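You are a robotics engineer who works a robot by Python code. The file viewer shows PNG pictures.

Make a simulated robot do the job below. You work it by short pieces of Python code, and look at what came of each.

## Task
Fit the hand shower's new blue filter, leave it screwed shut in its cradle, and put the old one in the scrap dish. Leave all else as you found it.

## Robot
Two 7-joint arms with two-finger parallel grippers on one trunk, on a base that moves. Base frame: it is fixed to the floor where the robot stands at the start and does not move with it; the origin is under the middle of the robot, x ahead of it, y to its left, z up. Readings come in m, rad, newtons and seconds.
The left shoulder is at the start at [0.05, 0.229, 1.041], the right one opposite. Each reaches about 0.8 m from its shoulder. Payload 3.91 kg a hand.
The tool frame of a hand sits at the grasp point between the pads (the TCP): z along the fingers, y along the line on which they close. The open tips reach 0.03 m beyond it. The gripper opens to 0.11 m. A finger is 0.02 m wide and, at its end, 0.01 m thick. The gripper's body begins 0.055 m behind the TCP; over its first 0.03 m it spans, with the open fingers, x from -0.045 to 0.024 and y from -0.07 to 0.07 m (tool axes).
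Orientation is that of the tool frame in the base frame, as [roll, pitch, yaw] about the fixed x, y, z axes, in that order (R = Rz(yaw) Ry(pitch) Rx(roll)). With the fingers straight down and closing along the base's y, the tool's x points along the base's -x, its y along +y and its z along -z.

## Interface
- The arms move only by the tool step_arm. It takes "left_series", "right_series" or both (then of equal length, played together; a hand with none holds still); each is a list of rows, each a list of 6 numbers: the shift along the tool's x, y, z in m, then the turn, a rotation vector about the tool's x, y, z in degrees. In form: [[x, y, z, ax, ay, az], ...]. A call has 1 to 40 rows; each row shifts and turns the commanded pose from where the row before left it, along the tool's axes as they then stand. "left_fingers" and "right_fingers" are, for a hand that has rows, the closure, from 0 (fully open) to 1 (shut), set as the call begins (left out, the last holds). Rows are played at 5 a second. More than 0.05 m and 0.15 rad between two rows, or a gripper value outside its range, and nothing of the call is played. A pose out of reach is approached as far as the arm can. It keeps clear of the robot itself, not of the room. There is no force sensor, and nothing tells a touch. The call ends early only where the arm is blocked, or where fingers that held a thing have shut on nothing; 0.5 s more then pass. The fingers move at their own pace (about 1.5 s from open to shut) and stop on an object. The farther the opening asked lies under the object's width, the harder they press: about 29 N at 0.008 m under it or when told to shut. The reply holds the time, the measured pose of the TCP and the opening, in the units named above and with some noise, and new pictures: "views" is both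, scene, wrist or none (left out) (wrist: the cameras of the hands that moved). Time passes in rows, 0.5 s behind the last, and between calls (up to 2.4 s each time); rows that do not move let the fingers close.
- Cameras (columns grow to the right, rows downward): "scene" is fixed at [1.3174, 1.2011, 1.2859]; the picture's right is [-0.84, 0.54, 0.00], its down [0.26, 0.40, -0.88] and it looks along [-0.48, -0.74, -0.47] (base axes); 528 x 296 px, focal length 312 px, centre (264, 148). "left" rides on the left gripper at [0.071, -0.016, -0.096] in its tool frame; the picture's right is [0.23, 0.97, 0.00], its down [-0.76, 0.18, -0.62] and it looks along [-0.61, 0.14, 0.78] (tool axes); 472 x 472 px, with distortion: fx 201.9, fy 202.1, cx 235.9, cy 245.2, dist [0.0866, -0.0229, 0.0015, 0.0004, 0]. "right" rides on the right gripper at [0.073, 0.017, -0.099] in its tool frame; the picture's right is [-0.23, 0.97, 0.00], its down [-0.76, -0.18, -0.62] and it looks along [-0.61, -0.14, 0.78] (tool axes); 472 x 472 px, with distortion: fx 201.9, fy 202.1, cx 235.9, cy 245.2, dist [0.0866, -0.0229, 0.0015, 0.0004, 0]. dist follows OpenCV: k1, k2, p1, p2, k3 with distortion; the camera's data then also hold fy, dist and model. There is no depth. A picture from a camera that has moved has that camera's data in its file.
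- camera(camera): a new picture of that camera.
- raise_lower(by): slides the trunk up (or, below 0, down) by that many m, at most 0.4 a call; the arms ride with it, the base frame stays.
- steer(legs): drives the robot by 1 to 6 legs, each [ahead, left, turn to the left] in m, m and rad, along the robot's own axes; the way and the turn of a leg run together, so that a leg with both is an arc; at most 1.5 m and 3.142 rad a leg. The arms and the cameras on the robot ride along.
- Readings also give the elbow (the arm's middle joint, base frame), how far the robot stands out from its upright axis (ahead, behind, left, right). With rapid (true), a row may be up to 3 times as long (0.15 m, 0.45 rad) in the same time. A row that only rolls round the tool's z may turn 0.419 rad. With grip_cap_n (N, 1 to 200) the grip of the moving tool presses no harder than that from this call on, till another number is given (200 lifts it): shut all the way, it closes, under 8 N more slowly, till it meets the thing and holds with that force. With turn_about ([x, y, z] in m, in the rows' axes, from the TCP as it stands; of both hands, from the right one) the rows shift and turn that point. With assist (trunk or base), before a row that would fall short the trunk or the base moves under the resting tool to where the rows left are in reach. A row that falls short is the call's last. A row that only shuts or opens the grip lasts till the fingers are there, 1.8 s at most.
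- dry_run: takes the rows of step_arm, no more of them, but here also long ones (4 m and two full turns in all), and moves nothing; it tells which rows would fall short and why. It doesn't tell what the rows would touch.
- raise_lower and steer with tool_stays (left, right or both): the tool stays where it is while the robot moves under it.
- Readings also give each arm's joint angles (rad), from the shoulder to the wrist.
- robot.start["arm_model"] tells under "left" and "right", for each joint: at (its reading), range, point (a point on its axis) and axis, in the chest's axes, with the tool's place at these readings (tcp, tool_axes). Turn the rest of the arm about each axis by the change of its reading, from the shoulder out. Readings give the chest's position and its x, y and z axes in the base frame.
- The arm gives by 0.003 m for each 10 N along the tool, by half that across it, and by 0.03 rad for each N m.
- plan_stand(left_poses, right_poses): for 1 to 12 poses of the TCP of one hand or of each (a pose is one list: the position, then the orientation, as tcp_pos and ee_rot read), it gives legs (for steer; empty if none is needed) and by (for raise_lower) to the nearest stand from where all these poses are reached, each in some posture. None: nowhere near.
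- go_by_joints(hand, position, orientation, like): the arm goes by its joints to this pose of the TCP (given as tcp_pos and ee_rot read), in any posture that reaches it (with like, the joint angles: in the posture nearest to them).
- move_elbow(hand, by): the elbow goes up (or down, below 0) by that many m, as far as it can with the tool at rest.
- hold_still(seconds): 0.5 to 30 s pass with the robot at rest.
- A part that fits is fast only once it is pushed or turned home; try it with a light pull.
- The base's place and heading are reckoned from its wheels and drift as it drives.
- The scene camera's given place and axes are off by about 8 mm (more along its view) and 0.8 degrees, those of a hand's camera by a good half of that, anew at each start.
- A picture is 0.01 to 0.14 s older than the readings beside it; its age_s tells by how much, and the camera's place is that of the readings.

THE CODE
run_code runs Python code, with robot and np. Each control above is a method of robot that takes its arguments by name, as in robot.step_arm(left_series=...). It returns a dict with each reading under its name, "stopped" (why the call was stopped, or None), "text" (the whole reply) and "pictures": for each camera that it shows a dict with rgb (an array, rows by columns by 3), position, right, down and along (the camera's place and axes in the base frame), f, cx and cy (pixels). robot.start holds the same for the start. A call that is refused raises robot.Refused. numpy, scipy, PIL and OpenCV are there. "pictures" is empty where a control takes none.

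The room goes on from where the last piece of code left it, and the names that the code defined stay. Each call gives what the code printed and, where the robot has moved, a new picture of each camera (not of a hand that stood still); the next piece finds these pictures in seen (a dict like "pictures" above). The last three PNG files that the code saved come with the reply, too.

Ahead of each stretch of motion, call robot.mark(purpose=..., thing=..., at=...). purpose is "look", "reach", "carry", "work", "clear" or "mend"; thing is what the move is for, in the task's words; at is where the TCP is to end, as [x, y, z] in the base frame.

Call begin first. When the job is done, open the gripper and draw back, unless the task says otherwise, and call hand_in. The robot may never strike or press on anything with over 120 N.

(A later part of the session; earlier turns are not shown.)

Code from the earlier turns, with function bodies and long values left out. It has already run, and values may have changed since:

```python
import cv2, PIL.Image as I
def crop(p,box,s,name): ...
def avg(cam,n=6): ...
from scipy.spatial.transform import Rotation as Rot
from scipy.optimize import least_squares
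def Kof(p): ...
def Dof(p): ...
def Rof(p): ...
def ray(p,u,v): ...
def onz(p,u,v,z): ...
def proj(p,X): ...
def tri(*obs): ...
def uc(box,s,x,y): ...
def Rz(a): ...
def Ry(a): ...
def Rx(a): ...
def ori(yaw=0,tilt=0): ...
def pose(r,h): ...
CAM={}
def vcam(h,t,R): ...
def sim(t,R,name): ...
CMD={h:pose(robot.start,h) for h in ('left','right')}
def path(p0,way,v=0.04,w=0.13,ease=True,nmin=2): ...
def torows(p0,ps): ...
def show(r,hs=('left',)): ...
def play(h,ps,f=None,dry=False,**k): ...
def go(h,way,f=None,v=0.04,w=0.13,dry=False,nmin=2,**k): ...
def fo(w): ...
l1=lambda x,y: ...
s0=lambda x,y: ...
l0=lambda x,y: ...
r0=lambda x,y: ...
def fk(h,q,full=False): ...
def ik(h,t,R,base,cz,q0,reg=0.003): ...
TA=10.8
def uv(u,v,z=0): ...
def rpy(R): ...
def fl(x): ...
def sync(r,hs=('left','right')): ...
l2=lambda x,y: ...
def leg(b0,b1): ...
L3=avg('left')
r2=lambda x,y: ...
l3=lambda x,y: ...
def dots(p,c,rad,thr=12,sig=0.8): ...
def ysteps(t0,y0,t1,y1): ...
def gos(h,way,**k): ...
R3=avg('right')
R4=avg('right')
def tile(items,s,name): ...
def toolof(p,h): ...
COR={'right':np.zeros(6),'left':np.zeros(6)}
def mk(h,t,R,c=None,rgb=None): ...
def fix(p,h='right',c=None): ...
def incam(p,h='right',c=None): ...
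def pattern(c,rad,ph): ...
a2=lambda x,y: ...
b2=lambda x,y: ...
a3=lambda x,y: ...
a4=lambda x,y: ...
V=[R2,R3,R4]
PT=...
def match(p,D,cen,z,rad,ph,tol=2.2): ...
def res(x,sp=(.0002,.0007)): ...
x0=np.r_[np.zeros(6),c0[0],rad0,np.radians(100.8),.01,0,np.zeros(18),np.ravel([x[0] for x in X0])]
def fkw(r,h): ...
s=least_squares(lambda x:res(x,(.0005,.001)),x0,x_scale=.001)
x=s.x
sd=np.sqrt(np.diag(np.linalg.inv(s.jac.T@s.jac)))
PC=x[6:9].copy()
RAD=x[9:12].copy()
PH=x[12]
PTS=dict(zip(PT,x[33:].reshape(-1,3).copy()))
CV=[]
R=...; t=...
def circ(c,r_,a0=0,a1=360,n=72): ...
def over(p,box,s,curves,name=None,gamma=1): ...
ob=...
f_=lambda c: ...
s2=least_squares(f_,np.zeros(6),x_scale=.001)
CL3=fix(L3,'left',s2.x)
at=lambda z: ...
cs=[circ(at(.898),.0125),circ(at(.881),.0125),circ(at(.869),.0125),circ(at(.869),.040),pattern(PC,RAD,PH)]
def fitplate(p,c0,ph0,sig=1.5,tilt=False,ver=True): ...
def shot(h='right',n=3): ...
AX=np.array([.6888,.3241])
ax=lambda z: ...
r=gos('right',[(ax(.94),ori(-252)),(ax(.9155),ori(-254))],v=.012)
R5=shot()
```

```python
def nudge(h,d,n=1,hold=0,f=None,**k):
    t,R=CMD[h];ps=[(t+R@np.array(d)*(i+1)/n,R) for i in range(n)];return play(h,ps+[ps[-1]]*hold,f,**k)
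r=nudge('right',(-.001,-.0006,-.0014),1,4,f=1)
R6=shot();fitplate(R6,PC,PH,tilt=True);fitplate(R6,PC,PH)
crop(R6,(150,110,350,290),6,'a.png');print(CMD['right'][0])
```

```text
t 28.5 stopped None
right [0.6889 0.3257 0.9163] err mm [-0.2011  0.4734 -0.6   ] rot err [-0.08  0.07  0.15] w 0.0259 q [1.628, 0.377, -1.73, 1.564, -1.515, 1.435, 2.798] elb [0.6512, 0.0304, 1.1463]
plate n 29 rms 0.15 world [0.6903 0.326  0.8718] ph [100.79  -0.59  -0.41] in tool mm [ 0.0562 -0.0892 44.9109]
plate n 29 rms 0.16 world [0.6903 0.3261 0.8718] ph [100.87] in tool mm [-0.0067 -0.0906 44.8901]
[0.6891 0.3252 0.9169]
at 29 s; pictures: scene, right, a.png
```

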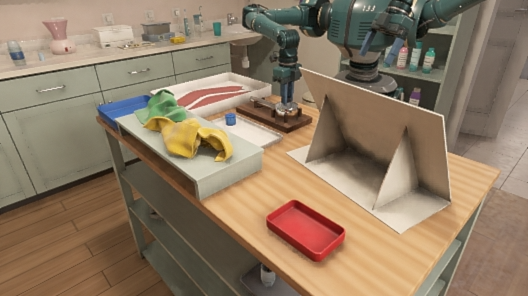

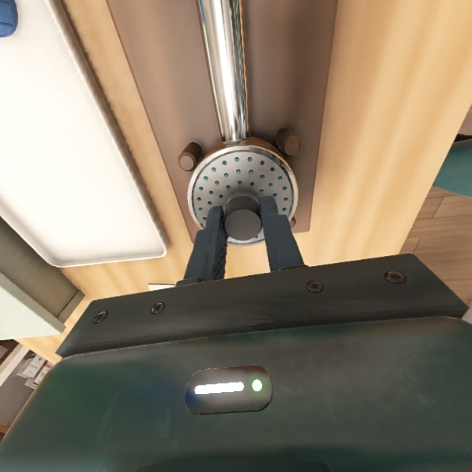

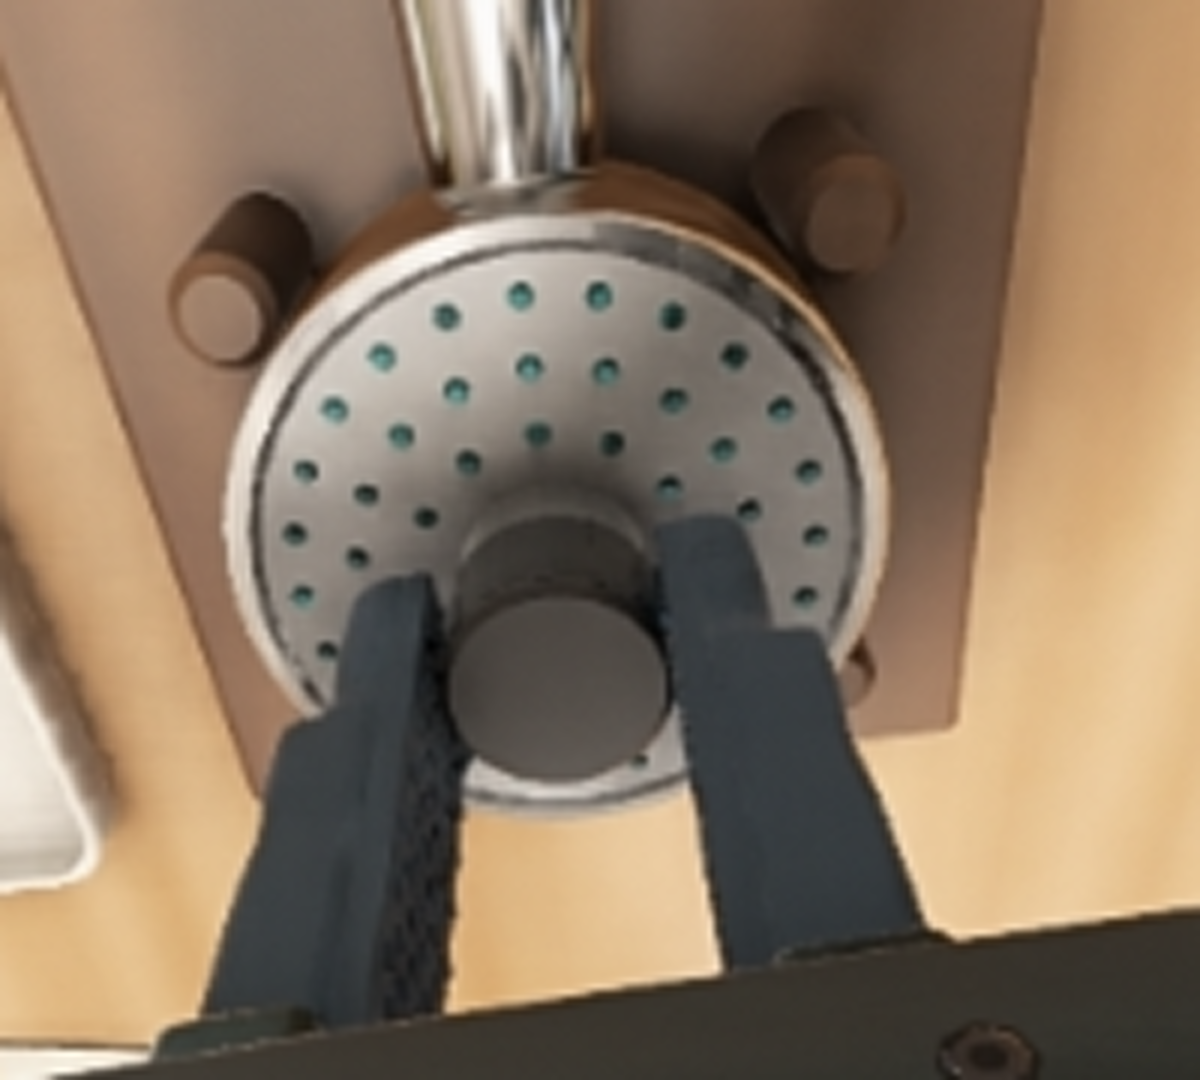

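```python
def twist(deg,dz=0,f=None,rate=16,h='right',dxy=(0,0),pre=0,**k):
    t,R=CMD[h];n=int(np.ceil(abs(deg)/rate))+2;sp=np.ones(n)
    if n>=4: sp[0]=sp[-1]=.33;sp[1]=sp[-2]=.7
    s=np.cumsum(sp)/sp.sum()
    ps=[(t,R)]*pre+[(t+np.array([dxy[0],dxy[1],dz])*a,R@Rz(-deg*a)) for a in s]
    d=play(h,ps,dry=True)
    if 'would fall short' in d: raise RuntimeError(d)
    return play(h,ps,f,**k)
robot.mark(purpose='work',thing="hand shower's nut (unscrew)",at=fl(CMD['right'][0]))
r=twist(160,.001,rate=14)
R7=shot();fitplate(R7,PC,PH,tilt=True);fitplate(R7,PC,PH)
crop(R7,(150,110,350,290),6,'a.png')
```

```text
t 32.1 stopped None
right [0.6876 0.325  0.9155] err mm [-1.5011 -0.2266 -2.4   ] rot err [ 0.28 -0.05  0.34] w 0.0259 q [1.613, 0.386, -1.695, 1.574, -1.532, 1.459, 0.009] elb [0.6512, 0.0288, 1.1393]
plate n 30 rms 0.12 world [0.6877 0.3268 0.872 ] ph [101.07  -0.09   0.47] in tool mm [-0.0982 -0.0992 45.0547]
plate n 30 rms 0.13 world [0.6877 0.3269 0.872 ] ph [101.18] in tool mm [-0.0736 -0.0824 45.0315]
at 32 s; pictures: scene, right, a.png
```

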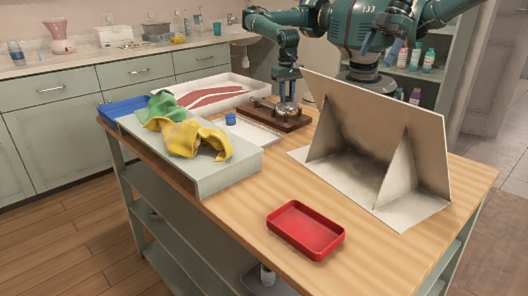

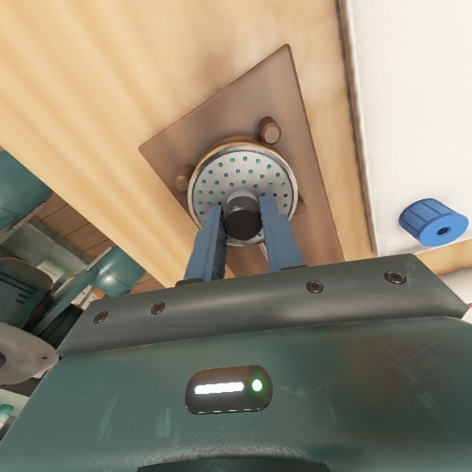

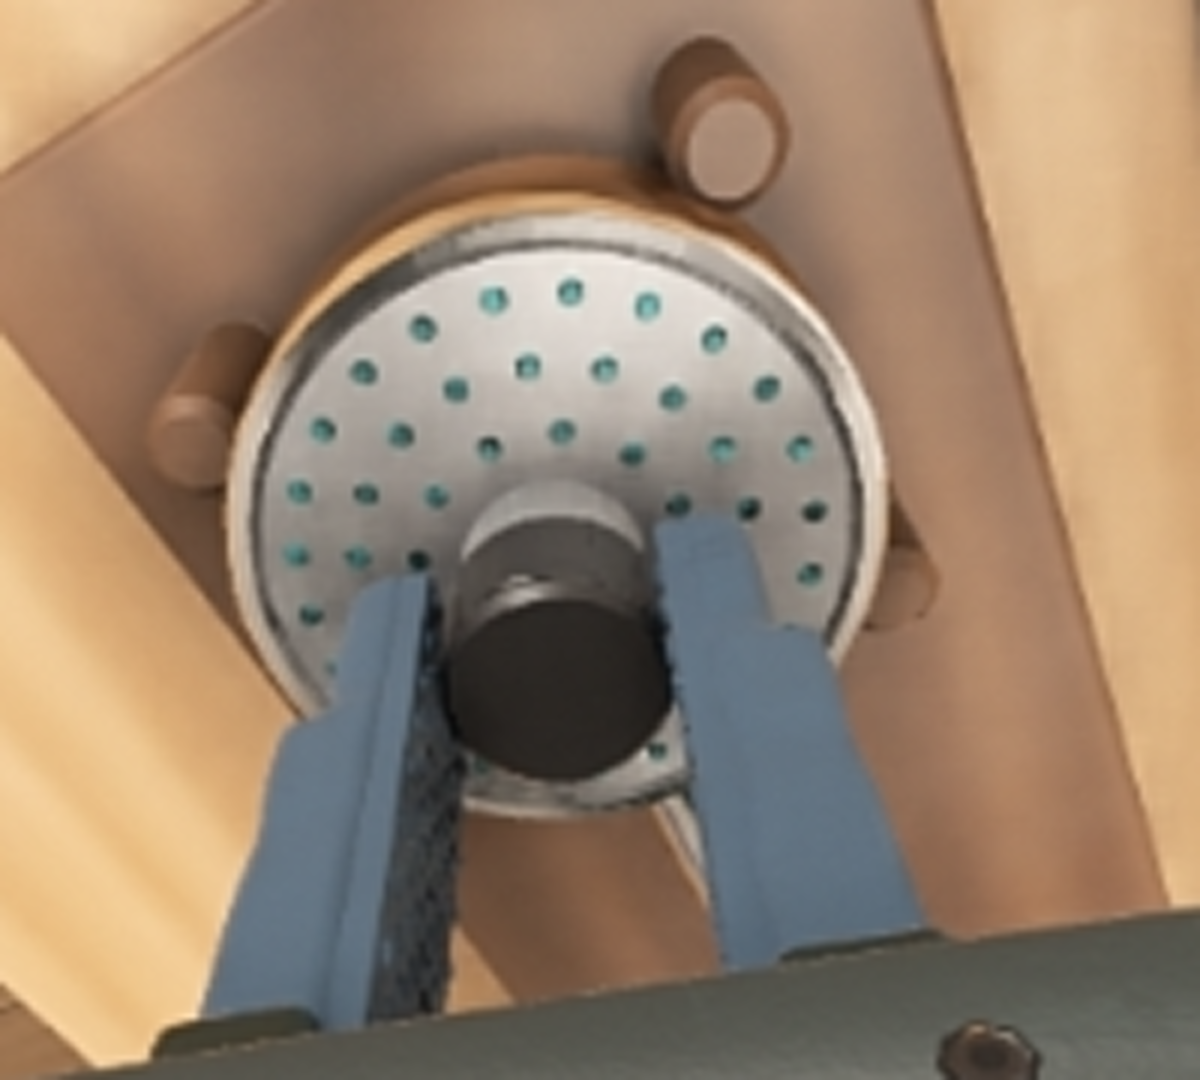

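```python
def enh(p,box,s,lo=20,hi=130):
    x0,y0,x1,y1=box;im=cv2.resize(p['rgb'][y0:y1,x0:x1].astype(np.float32),None,fx=s,fy=s,interpolation=cv2.INTER_CUBIC)
    return (np.clip((im-lo)/(hi-lo),0,1)*255).astype(np.uint8)
bx=(218,184,268,246)
I.fromarray(np.hstack([enh(p,bx,10) for p in (R5,R6,R7)])).save('a.png')
L5=avg('left');I.fromarray(np.hstack([enh(p,(86,135,150,199),12,0,255) for p in (L3,L5)])).save('b.png')
print(np.abs(robot.camera(camera='right')['pictures']['right']['rgb'].astype(int)-R7['rgb']).mean())
```

```text
9.072207459542277
at 32 s; pictures: a.png, b.png
```

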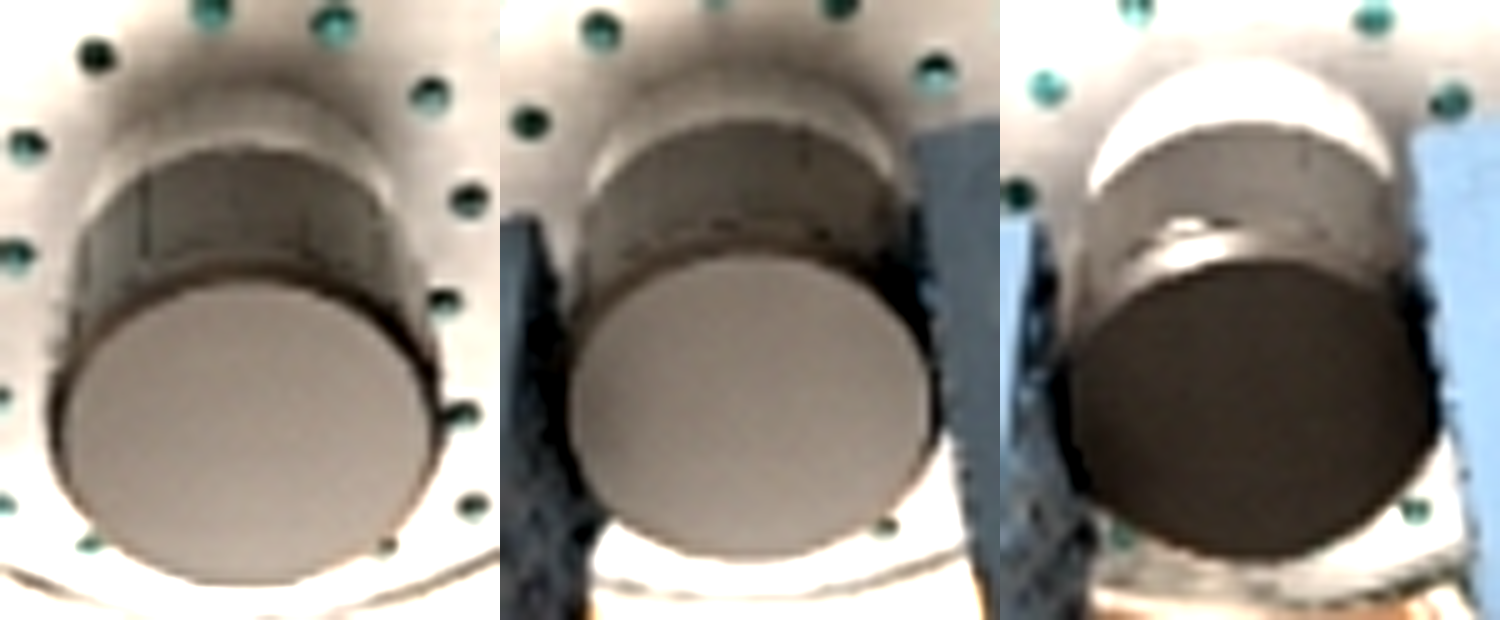

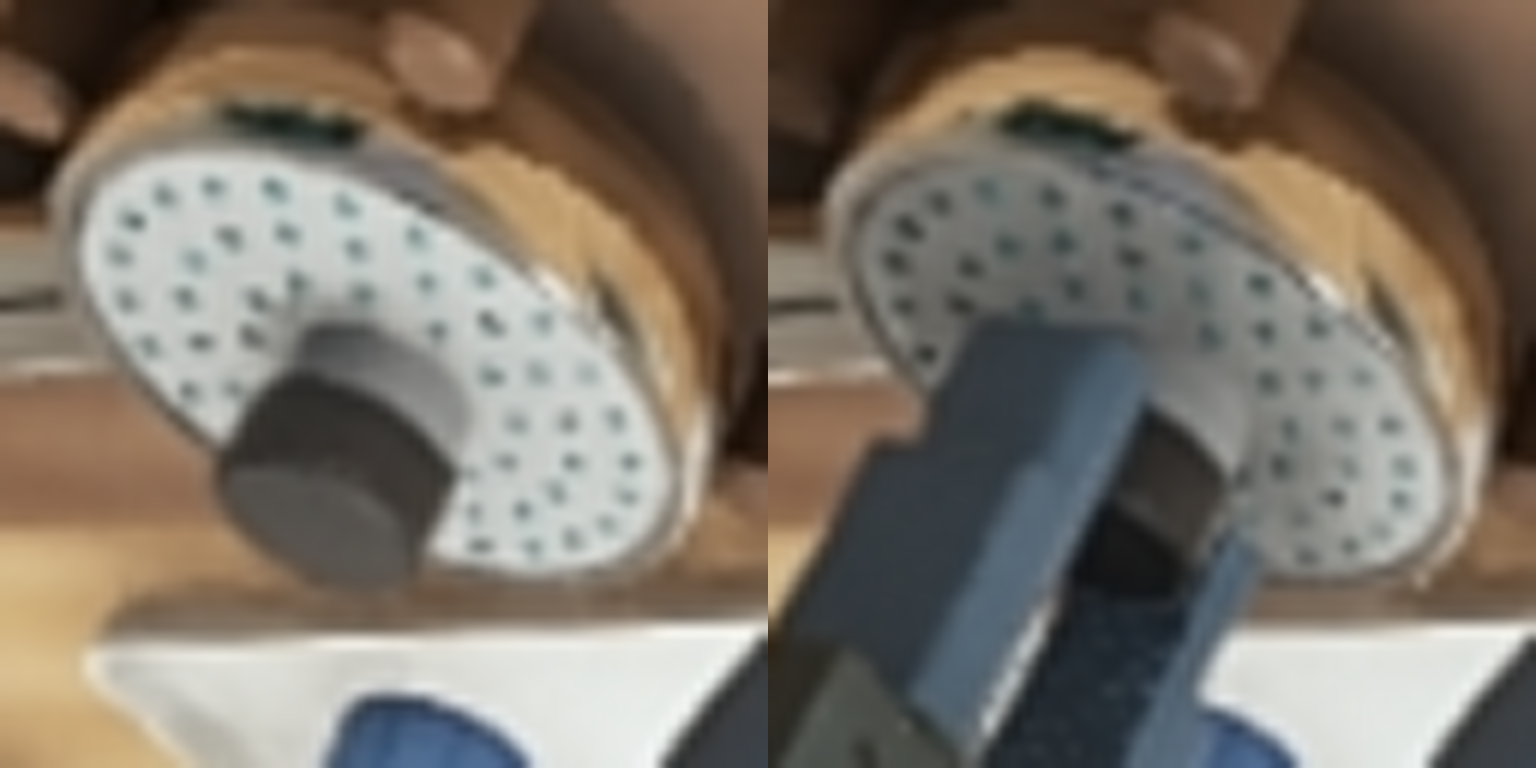

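```python
r=twist(162,.0004,rate=20)
R8=shot();fitplate(R8,PC,PH,tilt=True);fitplate(R8,PC,PH)
crop(R8,(150,110,350,290),6,'a.png')
L6=avg('left');I.fromarray(np.hstack([enh(p,(86,135,150,199),8,0,255) for p in (L3,L5,L6)])).save('b.png')
```

```text
t 34.8 stopped None
right [0.6895 0.3256 0.9187] err mm [0.3989 0.3734 0.4   ] rot err [0.14 0.35 0.45] w 0.0259 q [1.576, 0.386, -1.651, 1.564, -1.56, 1.489, -2.827] elb [0.6552, 0.0288, 1.1296]
plate n 30 rms 0.11 world [0.6906 0.3246 0.8723] ph [101.22  -0.     0.03] in tool mm [-0.0668 -0.1281 45.9007]
plate n 30 rms 0.11 world [0.6906 0.3246 0.8723] ph [101.21] in tool mm [-0.0685 -0.1298 45.9006]
at 35 s; pictures: scene, right, a.png, b.png
```

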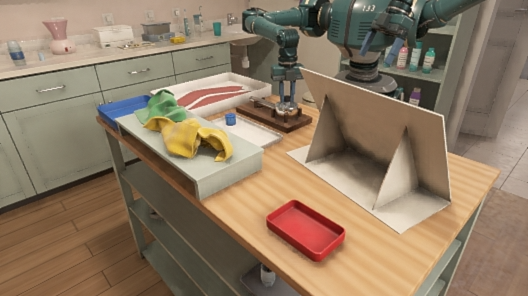

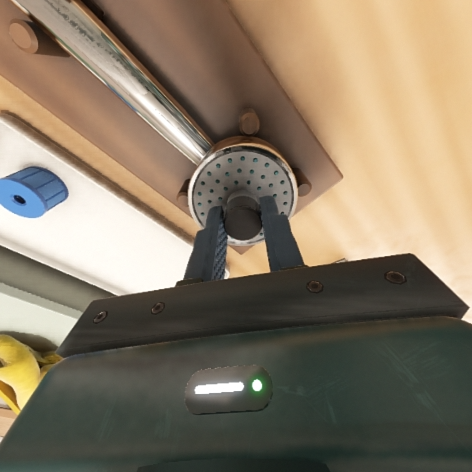

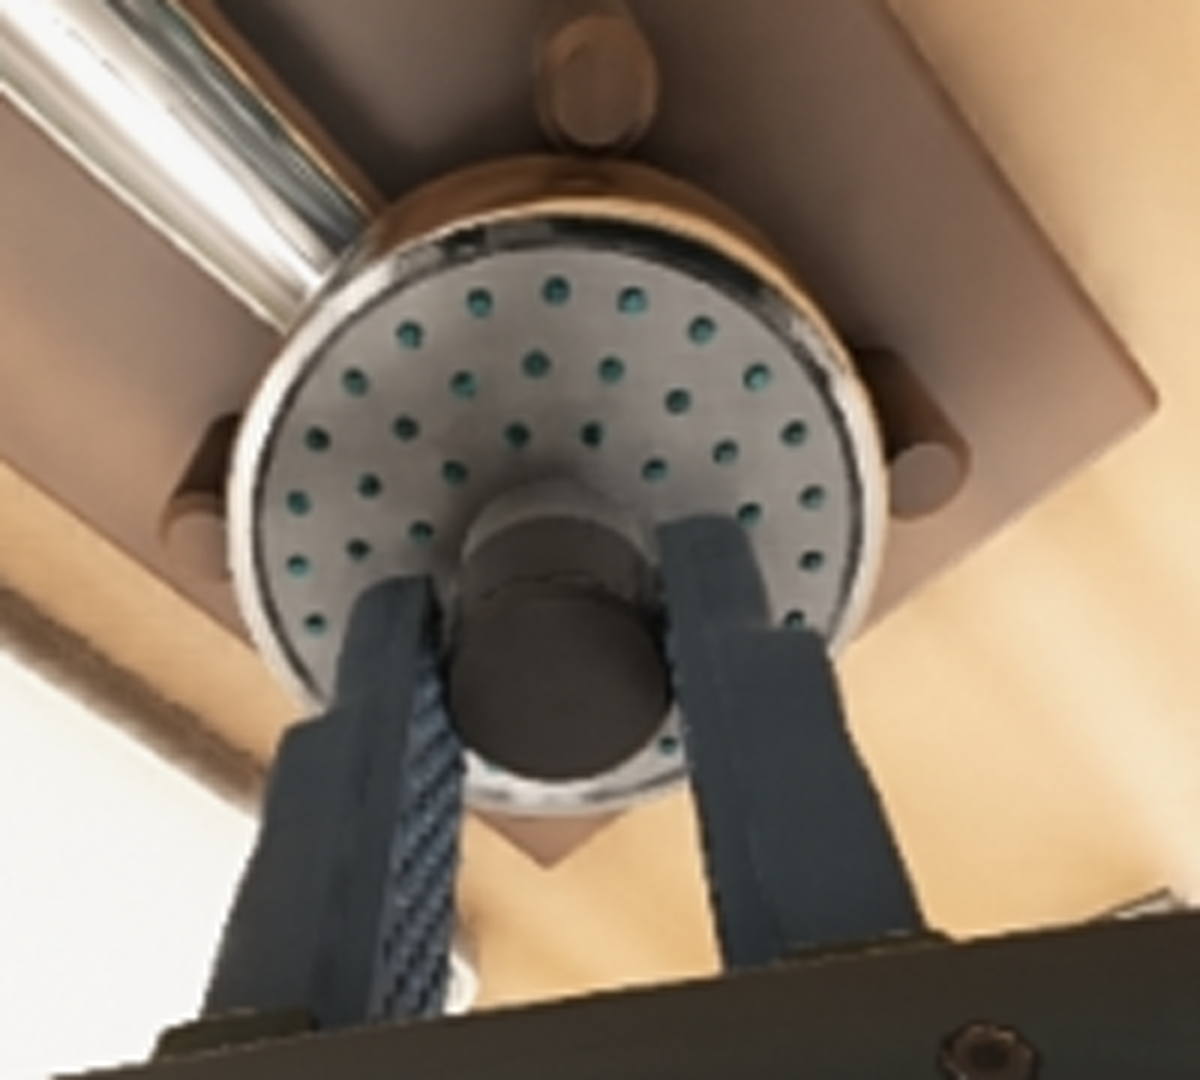

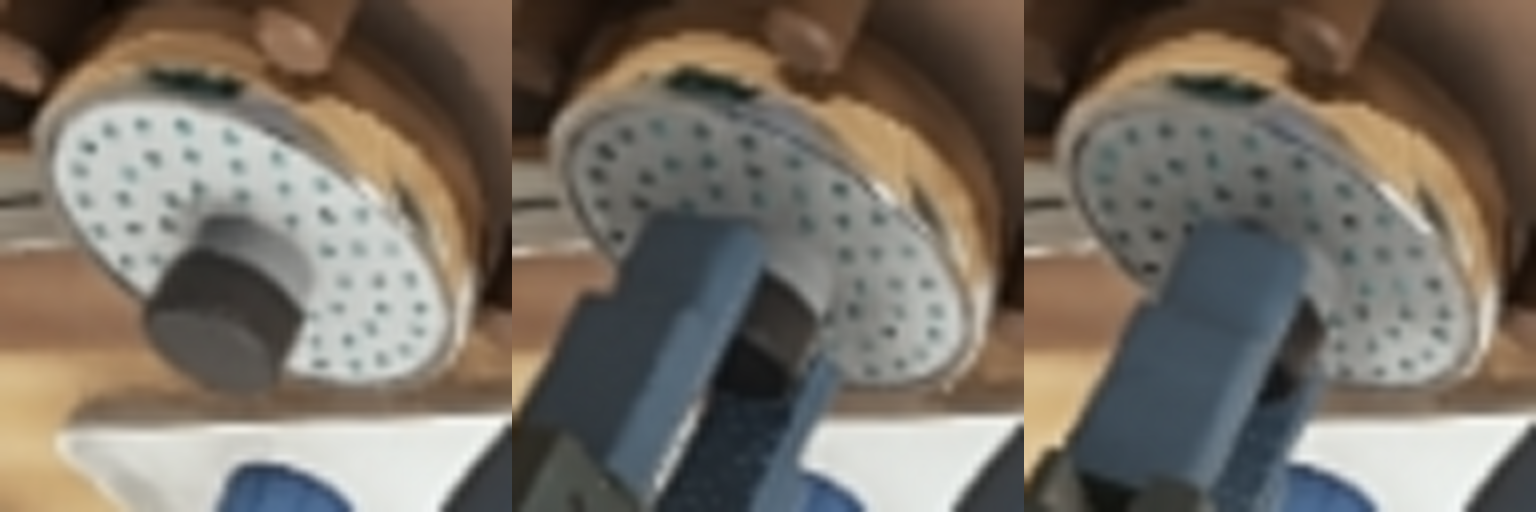

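```python
r=nudge('right',(0,0,-.003),2)
R9=shot();fitplate(R9,PC,PH,tilt=True);fitplate(R9,PC,PH);
```

```text
t 35.5 stopped None
right [0.6897 0.3257 0.9203] err mm [ 0.5989  0.4734 -1.    ] rot err [0.22 0.38 0.27] w 0.0259 q [1.58, 0.386, -1.649, 1.566, -1.557, 1.494, -2.824] elb [0.6526, 0.0277, 1.1334]
plate n 30 rms 0.11 world [0.6892 0.3256 0.8752] ph [101.13   0.11   0.02] in tool mm [-0.0661 -0.1198 45.8496]
plate n 30 rms 0.11 world [0.6892 0.3256 0.8752] ph [101.11] in tool mm [-0.0528 -0.1202 45.8356]
at 36 s; pictures: scene
```

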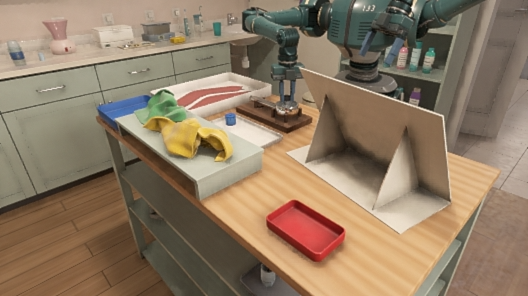

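```python
r=nudge('right',(0,0,.0038),2)
r=twist(-324,0.0005,f=fo(.042),rate=23,pre=3)
p=shot();xx=fitplate(p,PC,PH);print(CMD['right'][0])
def intool(p,X): t,R=p['tool'];return R.T@(np.array(X[:3])-t)
d=intool(p,xx)
assert np.abs(d[:2]).max()<.003 and abs(d[2]-.0459)<.003
r=nudge('right',(d[0],d[1],d[2]-.0459),1,3,f=1)
p=shot();xx=fitplate(p,PC,PH);print(CMD['right'][0])
```

```text
t 36.2 stopped None
right [0.6899 0.326  0.9173] err mm [ 0.7989  0.7734 -0.2   ] rot err [0.14 0.35 0.33] w 0.0259 q [1.574, 0.384, -1.653, 1.562, -1.562, 1.489, -2.826] elb [0.6518, 0.0288, 1.1299]
t 41.7 stopped None
right [0.6887 0.3267 0.9152] err mm [-0.4011  1.4734 -2.8   ] rot err [ 0.02 -0.09  0.2 ] w 0.0419 q [1.611, 0.382, -1.71, 1.571, -1.536, 1.445, 2.836] elb [0.651, 0.0284, 1.142]
plate n 32 rms 0.14 world [0.6904 0.3264 0.8705] ph [100.96] in tool mm [-0.4193 -0.8108 45.2642]
[0.6891 0.3252 0.918 ]
t 42.6 stopped None
right [0.6894 0.3274 0.9167] err mm [-0.3865  1.5704 -1.9358] rot err [ 0.02 -0.09  0.2 ] w 0.0257 q [1.611, 0.377, -1.709, 1.564, -1.534, 1.447, 2.833] elb [0.6525, 0.0326, 1.1453]
plate n 30 rms 0.19 world [0.6902 0.3259 0.8713] ph [101.04] in tool mm [ 0.1557  0.0453 45.8749]
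[0.6898 0.3258 0.9186]
at 43 s; pictures: scene, right
```

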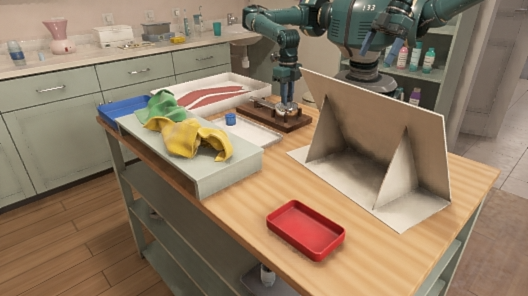

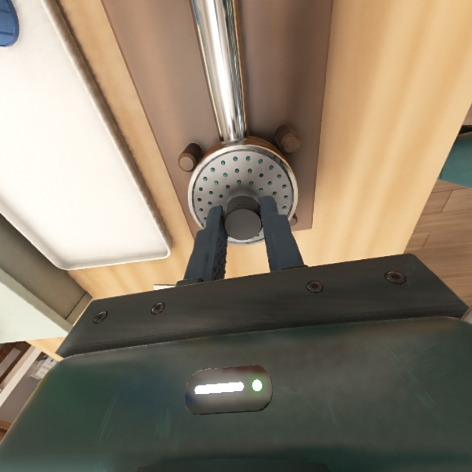

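```python
r=twist(324,.0021,rate=22,dxy=(-.0007,-.0006))
R10=shot();fitplate(R10,PC,PH,tilt=True);fitplate(R10,PC,PH)
crop(R10,(150,110,350,290),6,'a.png')
L7=avg('left');I.fromarray(np.hstack([enh(p,(86,135,150,199),8,0,255) for p in (L3,L6,L7)])).save('b.png')
```

```text
t 46.8 stopped None
right [0.689  0.3255 0.9189] err mm [-0.0865  0.2704 -1.8358] rot err [0.25 0.31 0.22] w 0.0257 q [1.569, 0.387, -1.648, 1.569, -1.567, 1.491, -2.819] elb [0.6542, 0.0289, 1.1322]
plate n 30 rms 0.12 world [0.6899 0.3247 0.8709] ph [101.53  -0.08   0.14] in tool mm [ 0.1797 -0.0032 46.781 ]
plate n 30 rms 0.12 world [0.6899 0.3247 0.8709] ph [101.51] in tool mm [ 0.1615 -0.0093 46.7938]
at 47 s; pictures: scene, right, a.png, b.png
```

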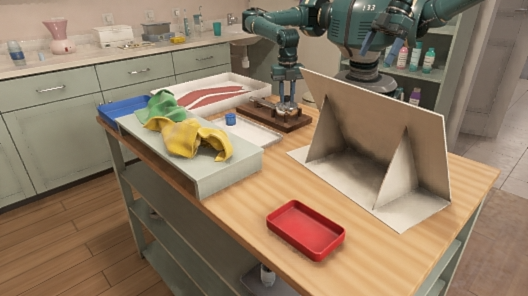

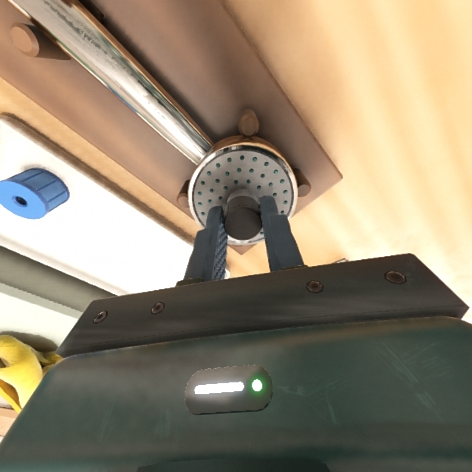

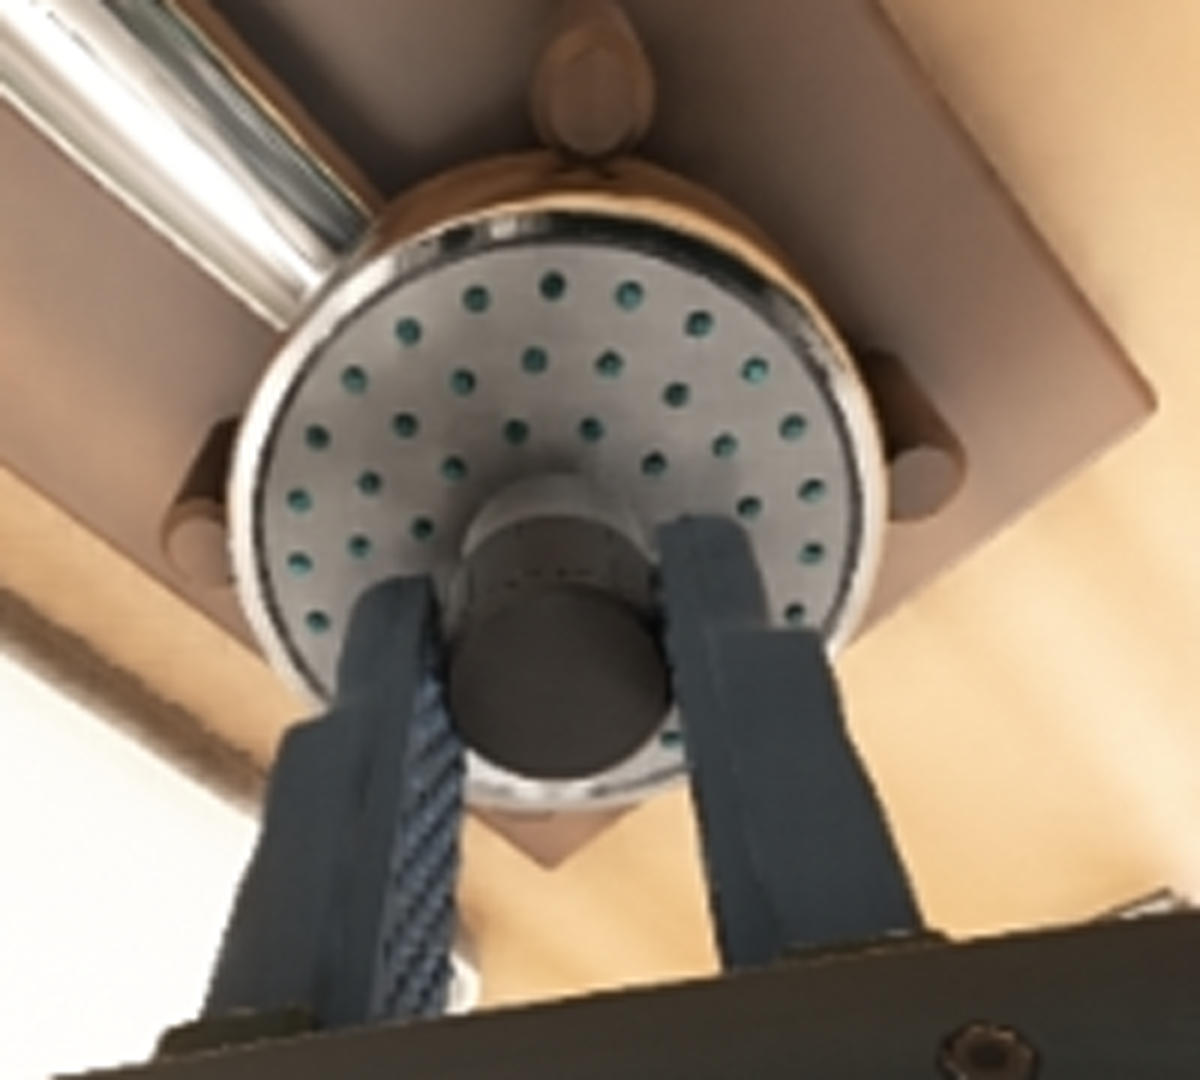

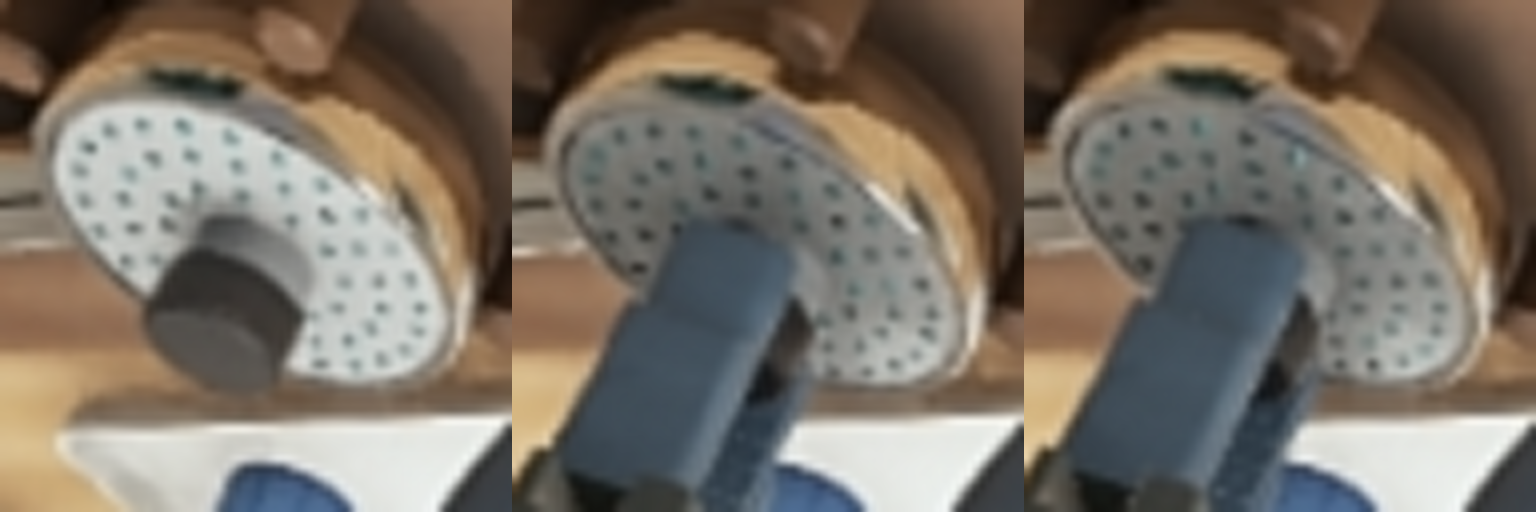

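```python
r=nudge('right',(0,0,-.003),2)
p=shot();fitplate(p,PC,PH);
```

```text
t 47.4 stopped None
right [0.6898 0.3258 0.9208] err mm [ 0.7135  0.5704 -2.9358] rot err [0.33 0.21 0.04] w 0.0257 q [1.573, 0.389, -1.644, 1.569, -1.564, 1.492, -2.819] elb [0.6519, 0.031, 1.1343]
plate n 30 rms 0.16 world [0.69   0.3248 0.875 ] ph [101.36] in tool mm [ 0.1487 -0.0086 46.7997]
at 47 s; pictures: scene
```

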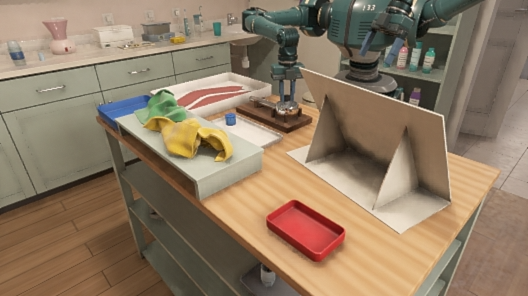

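```python
def restroke(gap,down):
    nudge('right',(0,0,down),1)
    twist(-324,0.0,f=fo(.042),rate=23,pre=2,dxy=(.0007,.0006))
    p=shot();d=intool(p,fitplate(p,PC,PH))
    assert np.abs(d[:2]).max()<.003 and abs(d[2]-gap)<.003
    nudge('right',(d[0],d[1],d[2]-gap),1,3,f=1)
    p=shot();d0=intool(p,fitplate(p,PC,PH))
    twist(324,.0035,rate=22,dxy=(-.0007,-.0006))
    p=shot();d1=intool(p,fitplate(p,PC,PH));print('rise',(d1-d0)[2]*1000,CMD['right'][0]);return p,d1[2]
p,gap=restroke(.0468,.0032)
```

```text
t 48.0 stopped None
right [0.689  0.3253 0.9181] err mm [-0.0865  0.0704 -2.4358] rot err [ 0.25  0.31 -0.01] w 0.0257 q [1.571, 0.389, -1.648, 1.569, -1.567, 1.491, -2.817] elb [0.6529, 0.0254, 1.1321]
t 53.1 stopped None
right [0.6883 0.3252 0.9183] err mm [-1.4865 -0.6296 -2.2358] rot err [ 0.02 -0.09  0.25] w 0.0416 q [1.646, 0.377, -1.74, 1.569, -1.501, 1.428, 2.834] elb [0.6497, 0.0303, 1.1513]
plate n 33 rms 0.17 world [0.6891 0.3252 0.8709] ph [101.4] in tool mm [ 1.2077  0.8806 47.2118]
t 54.0 stopped None
right [0.6891 0.3275 0.9177] err mm [-0.1241  3.0552 -2.4239] rot err [ 0.02 -0.09  0.25] w 0.0256 q [1.646, 0.38, -1.74, 1.573, -1.503, 1.426, 2.833] elb [0.6519, 0.0304, 1.1503]
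plate n 30 rms 0.13 world [0.6906 0.3247 0.8708] ph [101.17] in tool mm [-0.1967  0.2551 47.1671]
t 57.8 stopped None
right [0.6885 0.3251 0.9194] err mm [-0.0241  1.2552 -4.2239] rot err [0.5  0.02 0.16] w 0.0256 q [1.587, 0.396, -1.651, 1.583, -1.557, 1.489, -2.815] elb [0.6503, 0.0261, 1.1318]
plate n 30 rms 0.15 world [0.69   0.3238 0.8727] ph [101.62] in tool mm [ 0.0005  0.2281 48.1319]
rise 0.9647723639346767 [0.6885 0.3238 0.9236]
at 58 s; pictures: scene
```

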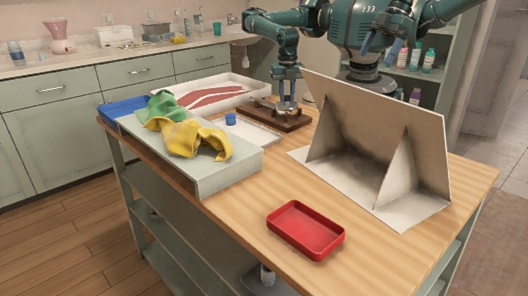

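```python
p,gap=restroke(.0477,.0018)
crop(p,(150,110,350,290),6,'a.png')
L7=avg('left');I.fromarray(np.hstack([enh(q_,(86,135,150,199),8,0,255) for q_ in (L3,L6,L7)])).save('b.png')
```

```text
t 58.1 stopped None
right [0.6887 0.3252 0.9189] err mm [ 0.1759  1.3552 -2.9239] rot err [0.34 0.08 0.16] w 0.0256 q [1.585, 0.394, -1.651, 1.578, -1.555, 1.491, -2.815] elb [0.6517, 0.025, 1.1311]
t 62.8 stopped None
right [0.6905 0.3255 0.9194] err mm [ 1.2759  1.0552 -2.4239] rot err [-0.01  0.03  0.03] w 0.0415 q [1.635, 0.38, -1.726, 1.569, -1.511, 1.44, 2.838] elb [0.6523, 0.0307, 1.1459]
plate n 35 rms 0.18 world [0.6888 0.3252 0.8714] ph [101.53] in tool mm [-0.0628  1.8614 48.6769]
t 63.7 stopped None
right [0.6865 0.3246 0.9184] err mm [-0.9029  0.5446 -2.447 ] rot err [ 0.01 -0.03  0.03] w 0.0259 q [1.634, 0.382, -1.728, 1.578, -1.515, 1.436, 2.843] elb [0.6535, 0.028, 1.1503]
plate n 30 rms 0.17 world [0.6897 0.3237 0.8706] ph [101.63] in tool mm [ 0.3667  0.2042 47.8753]
t 67.5 stopped None
right [0.687  0.3251 0.9222] err mm [ 0.2971  1.6446 -2.147 ] rot err [ 0.15 -0.09  0.45] w 0.0259 q [1.581, 0.391, -1.653, 1.583, -1.564, 1.489, -2.815] elb [0.6518, 0.0237, 1.1359]
plate n 30 rms 0.18 world [0.6878 0.324  0.8734] ph [101.55] in tool mm [ 0.3716  0.1852 48.772 ]
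rise 0.896658178136181 [0.6867 0.3235 0.9243]
at 68 s; pictures: scene, a.png, b.png
```

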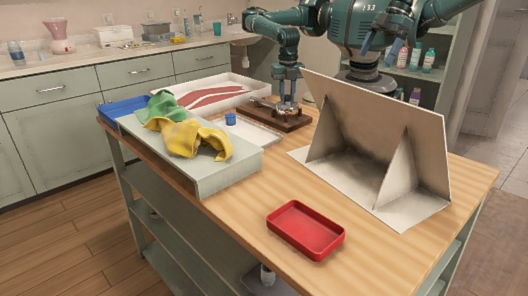

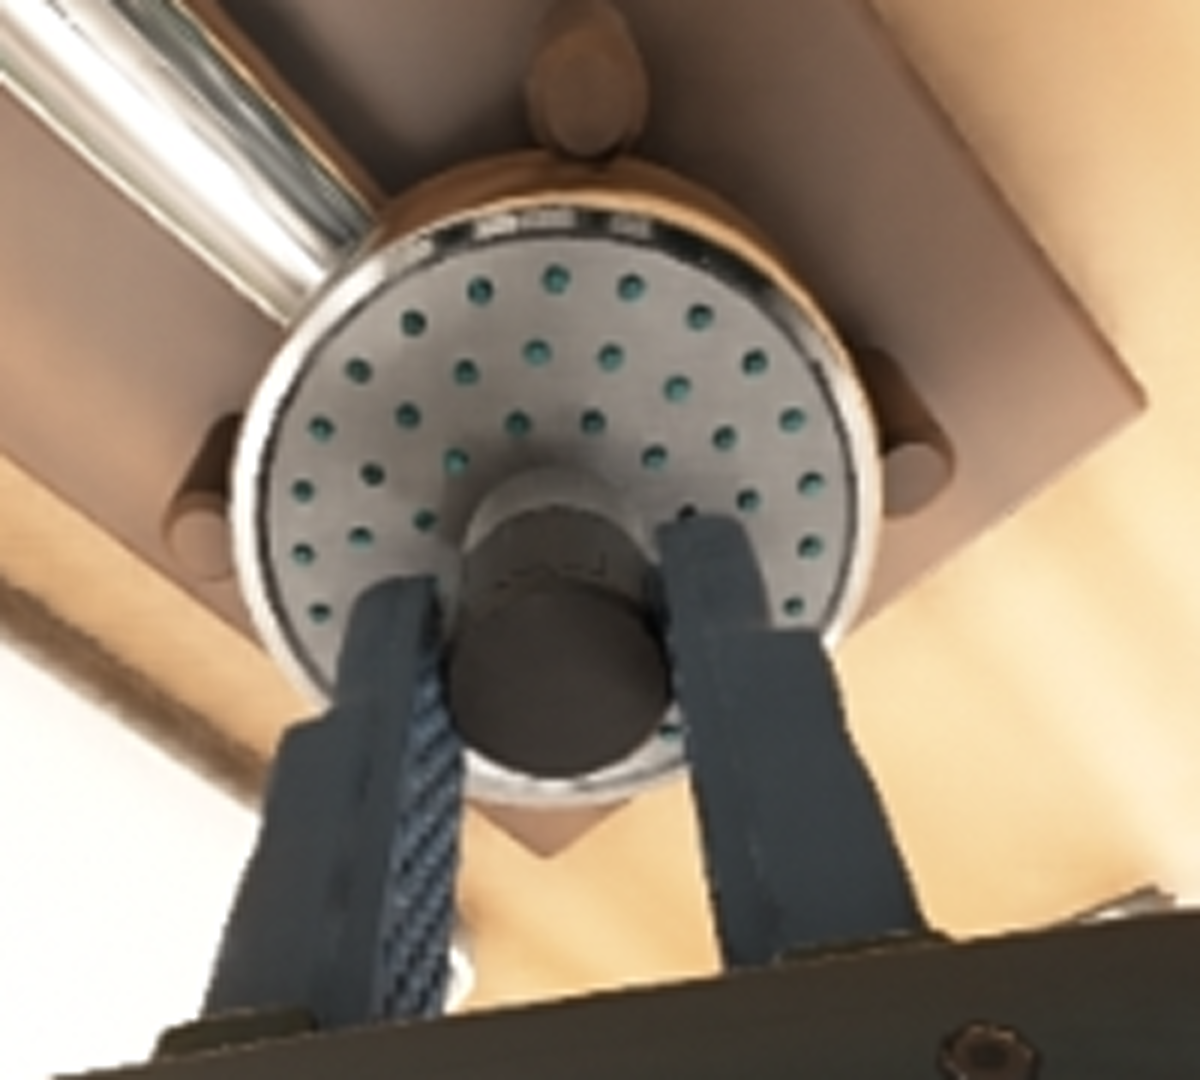

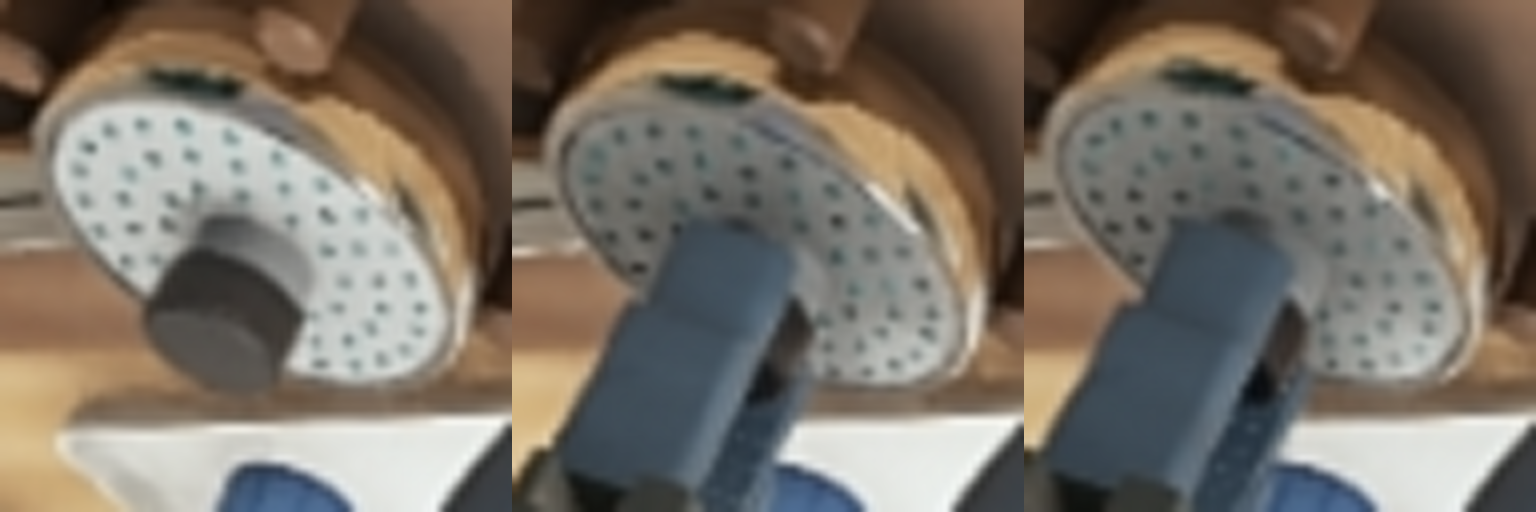

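```python
def restroke(gap,down,up=.003,dxy=(0,0)):
    nudge('right',(0,0,down),1)
    twist(-324,0.0,f=fo(.040),rate=23,pre=2)
    p=shot();d=intool(p,fitplate(p,PC,PH))
    assert np.abs(d[:2]).max()<.003 and abs(d[2]-gap)<.003
    nudge('right',(d[0],d[1],d[2]-gap),1,2,f=1)
    p=shot();d0=intool(p,fitplate(p,PC,PH))
    twist(324,up,rate=23,dxy=dxy)
    p=shot();d1=intool(p,fitplate(p,PC,PH));print('rise',(d1-d0)[2]*1000,CMD['right'][0]);return p,d1[2]
p,gap=restroke(.0486,.0025,dxy=(.0008,.0008))
```

```text
t 67.9 stopped None
right [0.687  0.3251 0.9221] err mm [0.2971 1.6446 0.253 ] rot err [ 0.23 -0.19  0.44] w 0.0259 q [1.58, 0.393, -1.653, 1.585, -1.567, 1.487, -2.813] elb [0.6527, 0.0295, 1.1321]
t 72.3 stopped None
right [0.6858 0.3246 0.9199] err mm [-0.9029  1.1446 -1.947 ] rot err [ 0.15 -0.12 -0.03] w 0.0395 q [1.62, 0.389, -1.702, 1.588, -1.531, 1.456, 2.85] elb [0.6517, 0.0261, 1.1416]
plate n 33 rms 0.23 world [0.6877 0.3252 0.8709] ph [101.69] in tool mm [-0.7155 -0.6191 48.141 ]
t 73.0 stopped None
right [0.6872 0.3247 0.918 ] err mm [ 0.0695  0.4006 -4.3061] rot err [ 0.15 -0.12 -0.03] w 0.0258 q [1.62, 0.386, -1.702, 1.583, -1.529, 1.456, 2.847] elb [0.6537, 0.0281, 1.1398]
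plate n 29 rms 0.14 world [0.6887 0.3257 0.8711] ph [101.65] in tool mm [-0.2101  0.3052 48.6317]
t 76.9 stopped None
right [0.6889 0.3255 0.9222] err mm [ 0.9695  0.4006 -3.1061] rot err [0.07 0.01 0.16] w 0.0258 q [1.585, 0.389, -1.649, 1.574, -1.557, 1.496, -2.817] elb [0.6538, 0.0256, 1.132]
plate n 31 rms 0.20 world [0.6877 0.3247 0.871 ] ph [101.88] in tool mm [-0.3527  0.6784 51.6403]
rise 3.0086188292931455 [0.6879 0.3251 0.9253]
at 77 s; pictures: scene
```

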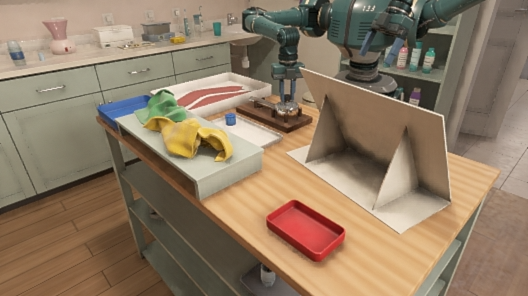

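```python
R11=p
F=PTS['filt'];fz=lambda z:np.r_[F[:2],z]
cs=[circ(fz(.8319),.018),circ(fz(.802),.018),circ(fz(.8319),.0035,n=24)]
ims=[]
for q_ in (CV[0],CV[1],R7,R8,R10,R11):
    c=proj(q_,fz(.818))[0].astype(int);c[0]=np.clip(c[0],40,432);ims.append(over(q_,(c[0]-40,c[1]-40,c[0]+40,c[1]+40),6,cs))
I.fromarray(np.vstack([np.hstack(ims[:3]),np.hstack(ims[3:])])).save('a.png')
def atxy(p,u,v,xy):
    o,d=ray(p,u,v);s=((np.array(xy[:2])-o[:2])@d[:2])/(d[:2]@d[:2]);return o+s*d
print(atxy(CV[0],*b2(1018,113),PTS['c_nl']),atxy(CL3,*l3(722,103)[1:],PTS['c_nl']),atxy(CL3,*l3(692,173)[1:],PTS['c_nl']))
print('tray',onz(CV[0],*b2(1050,930),.812),onz(CV[1],*a3(1125,803),.812),'edge',Rz(-TA)@onz(CV[0],100,22,.8))
pc=incam(R11);over(pc,(205,175,285,255),12,[circ((0,0,.0148),.013),circ((0,0,.0328),.013)],'b.png',gamma=.6);
```

```text
[0.6072 0.3805 0.7972] [0.6074 0.3795 0.7991] [0.608  0.3801 0.8221]
tray [0.7836 0.4342 0.812 ] [0.8347 0.1678 0.812 ] edge [0.5389 0.0363 0.8   ]
at 77 s; pictures: a.png, b.png
```

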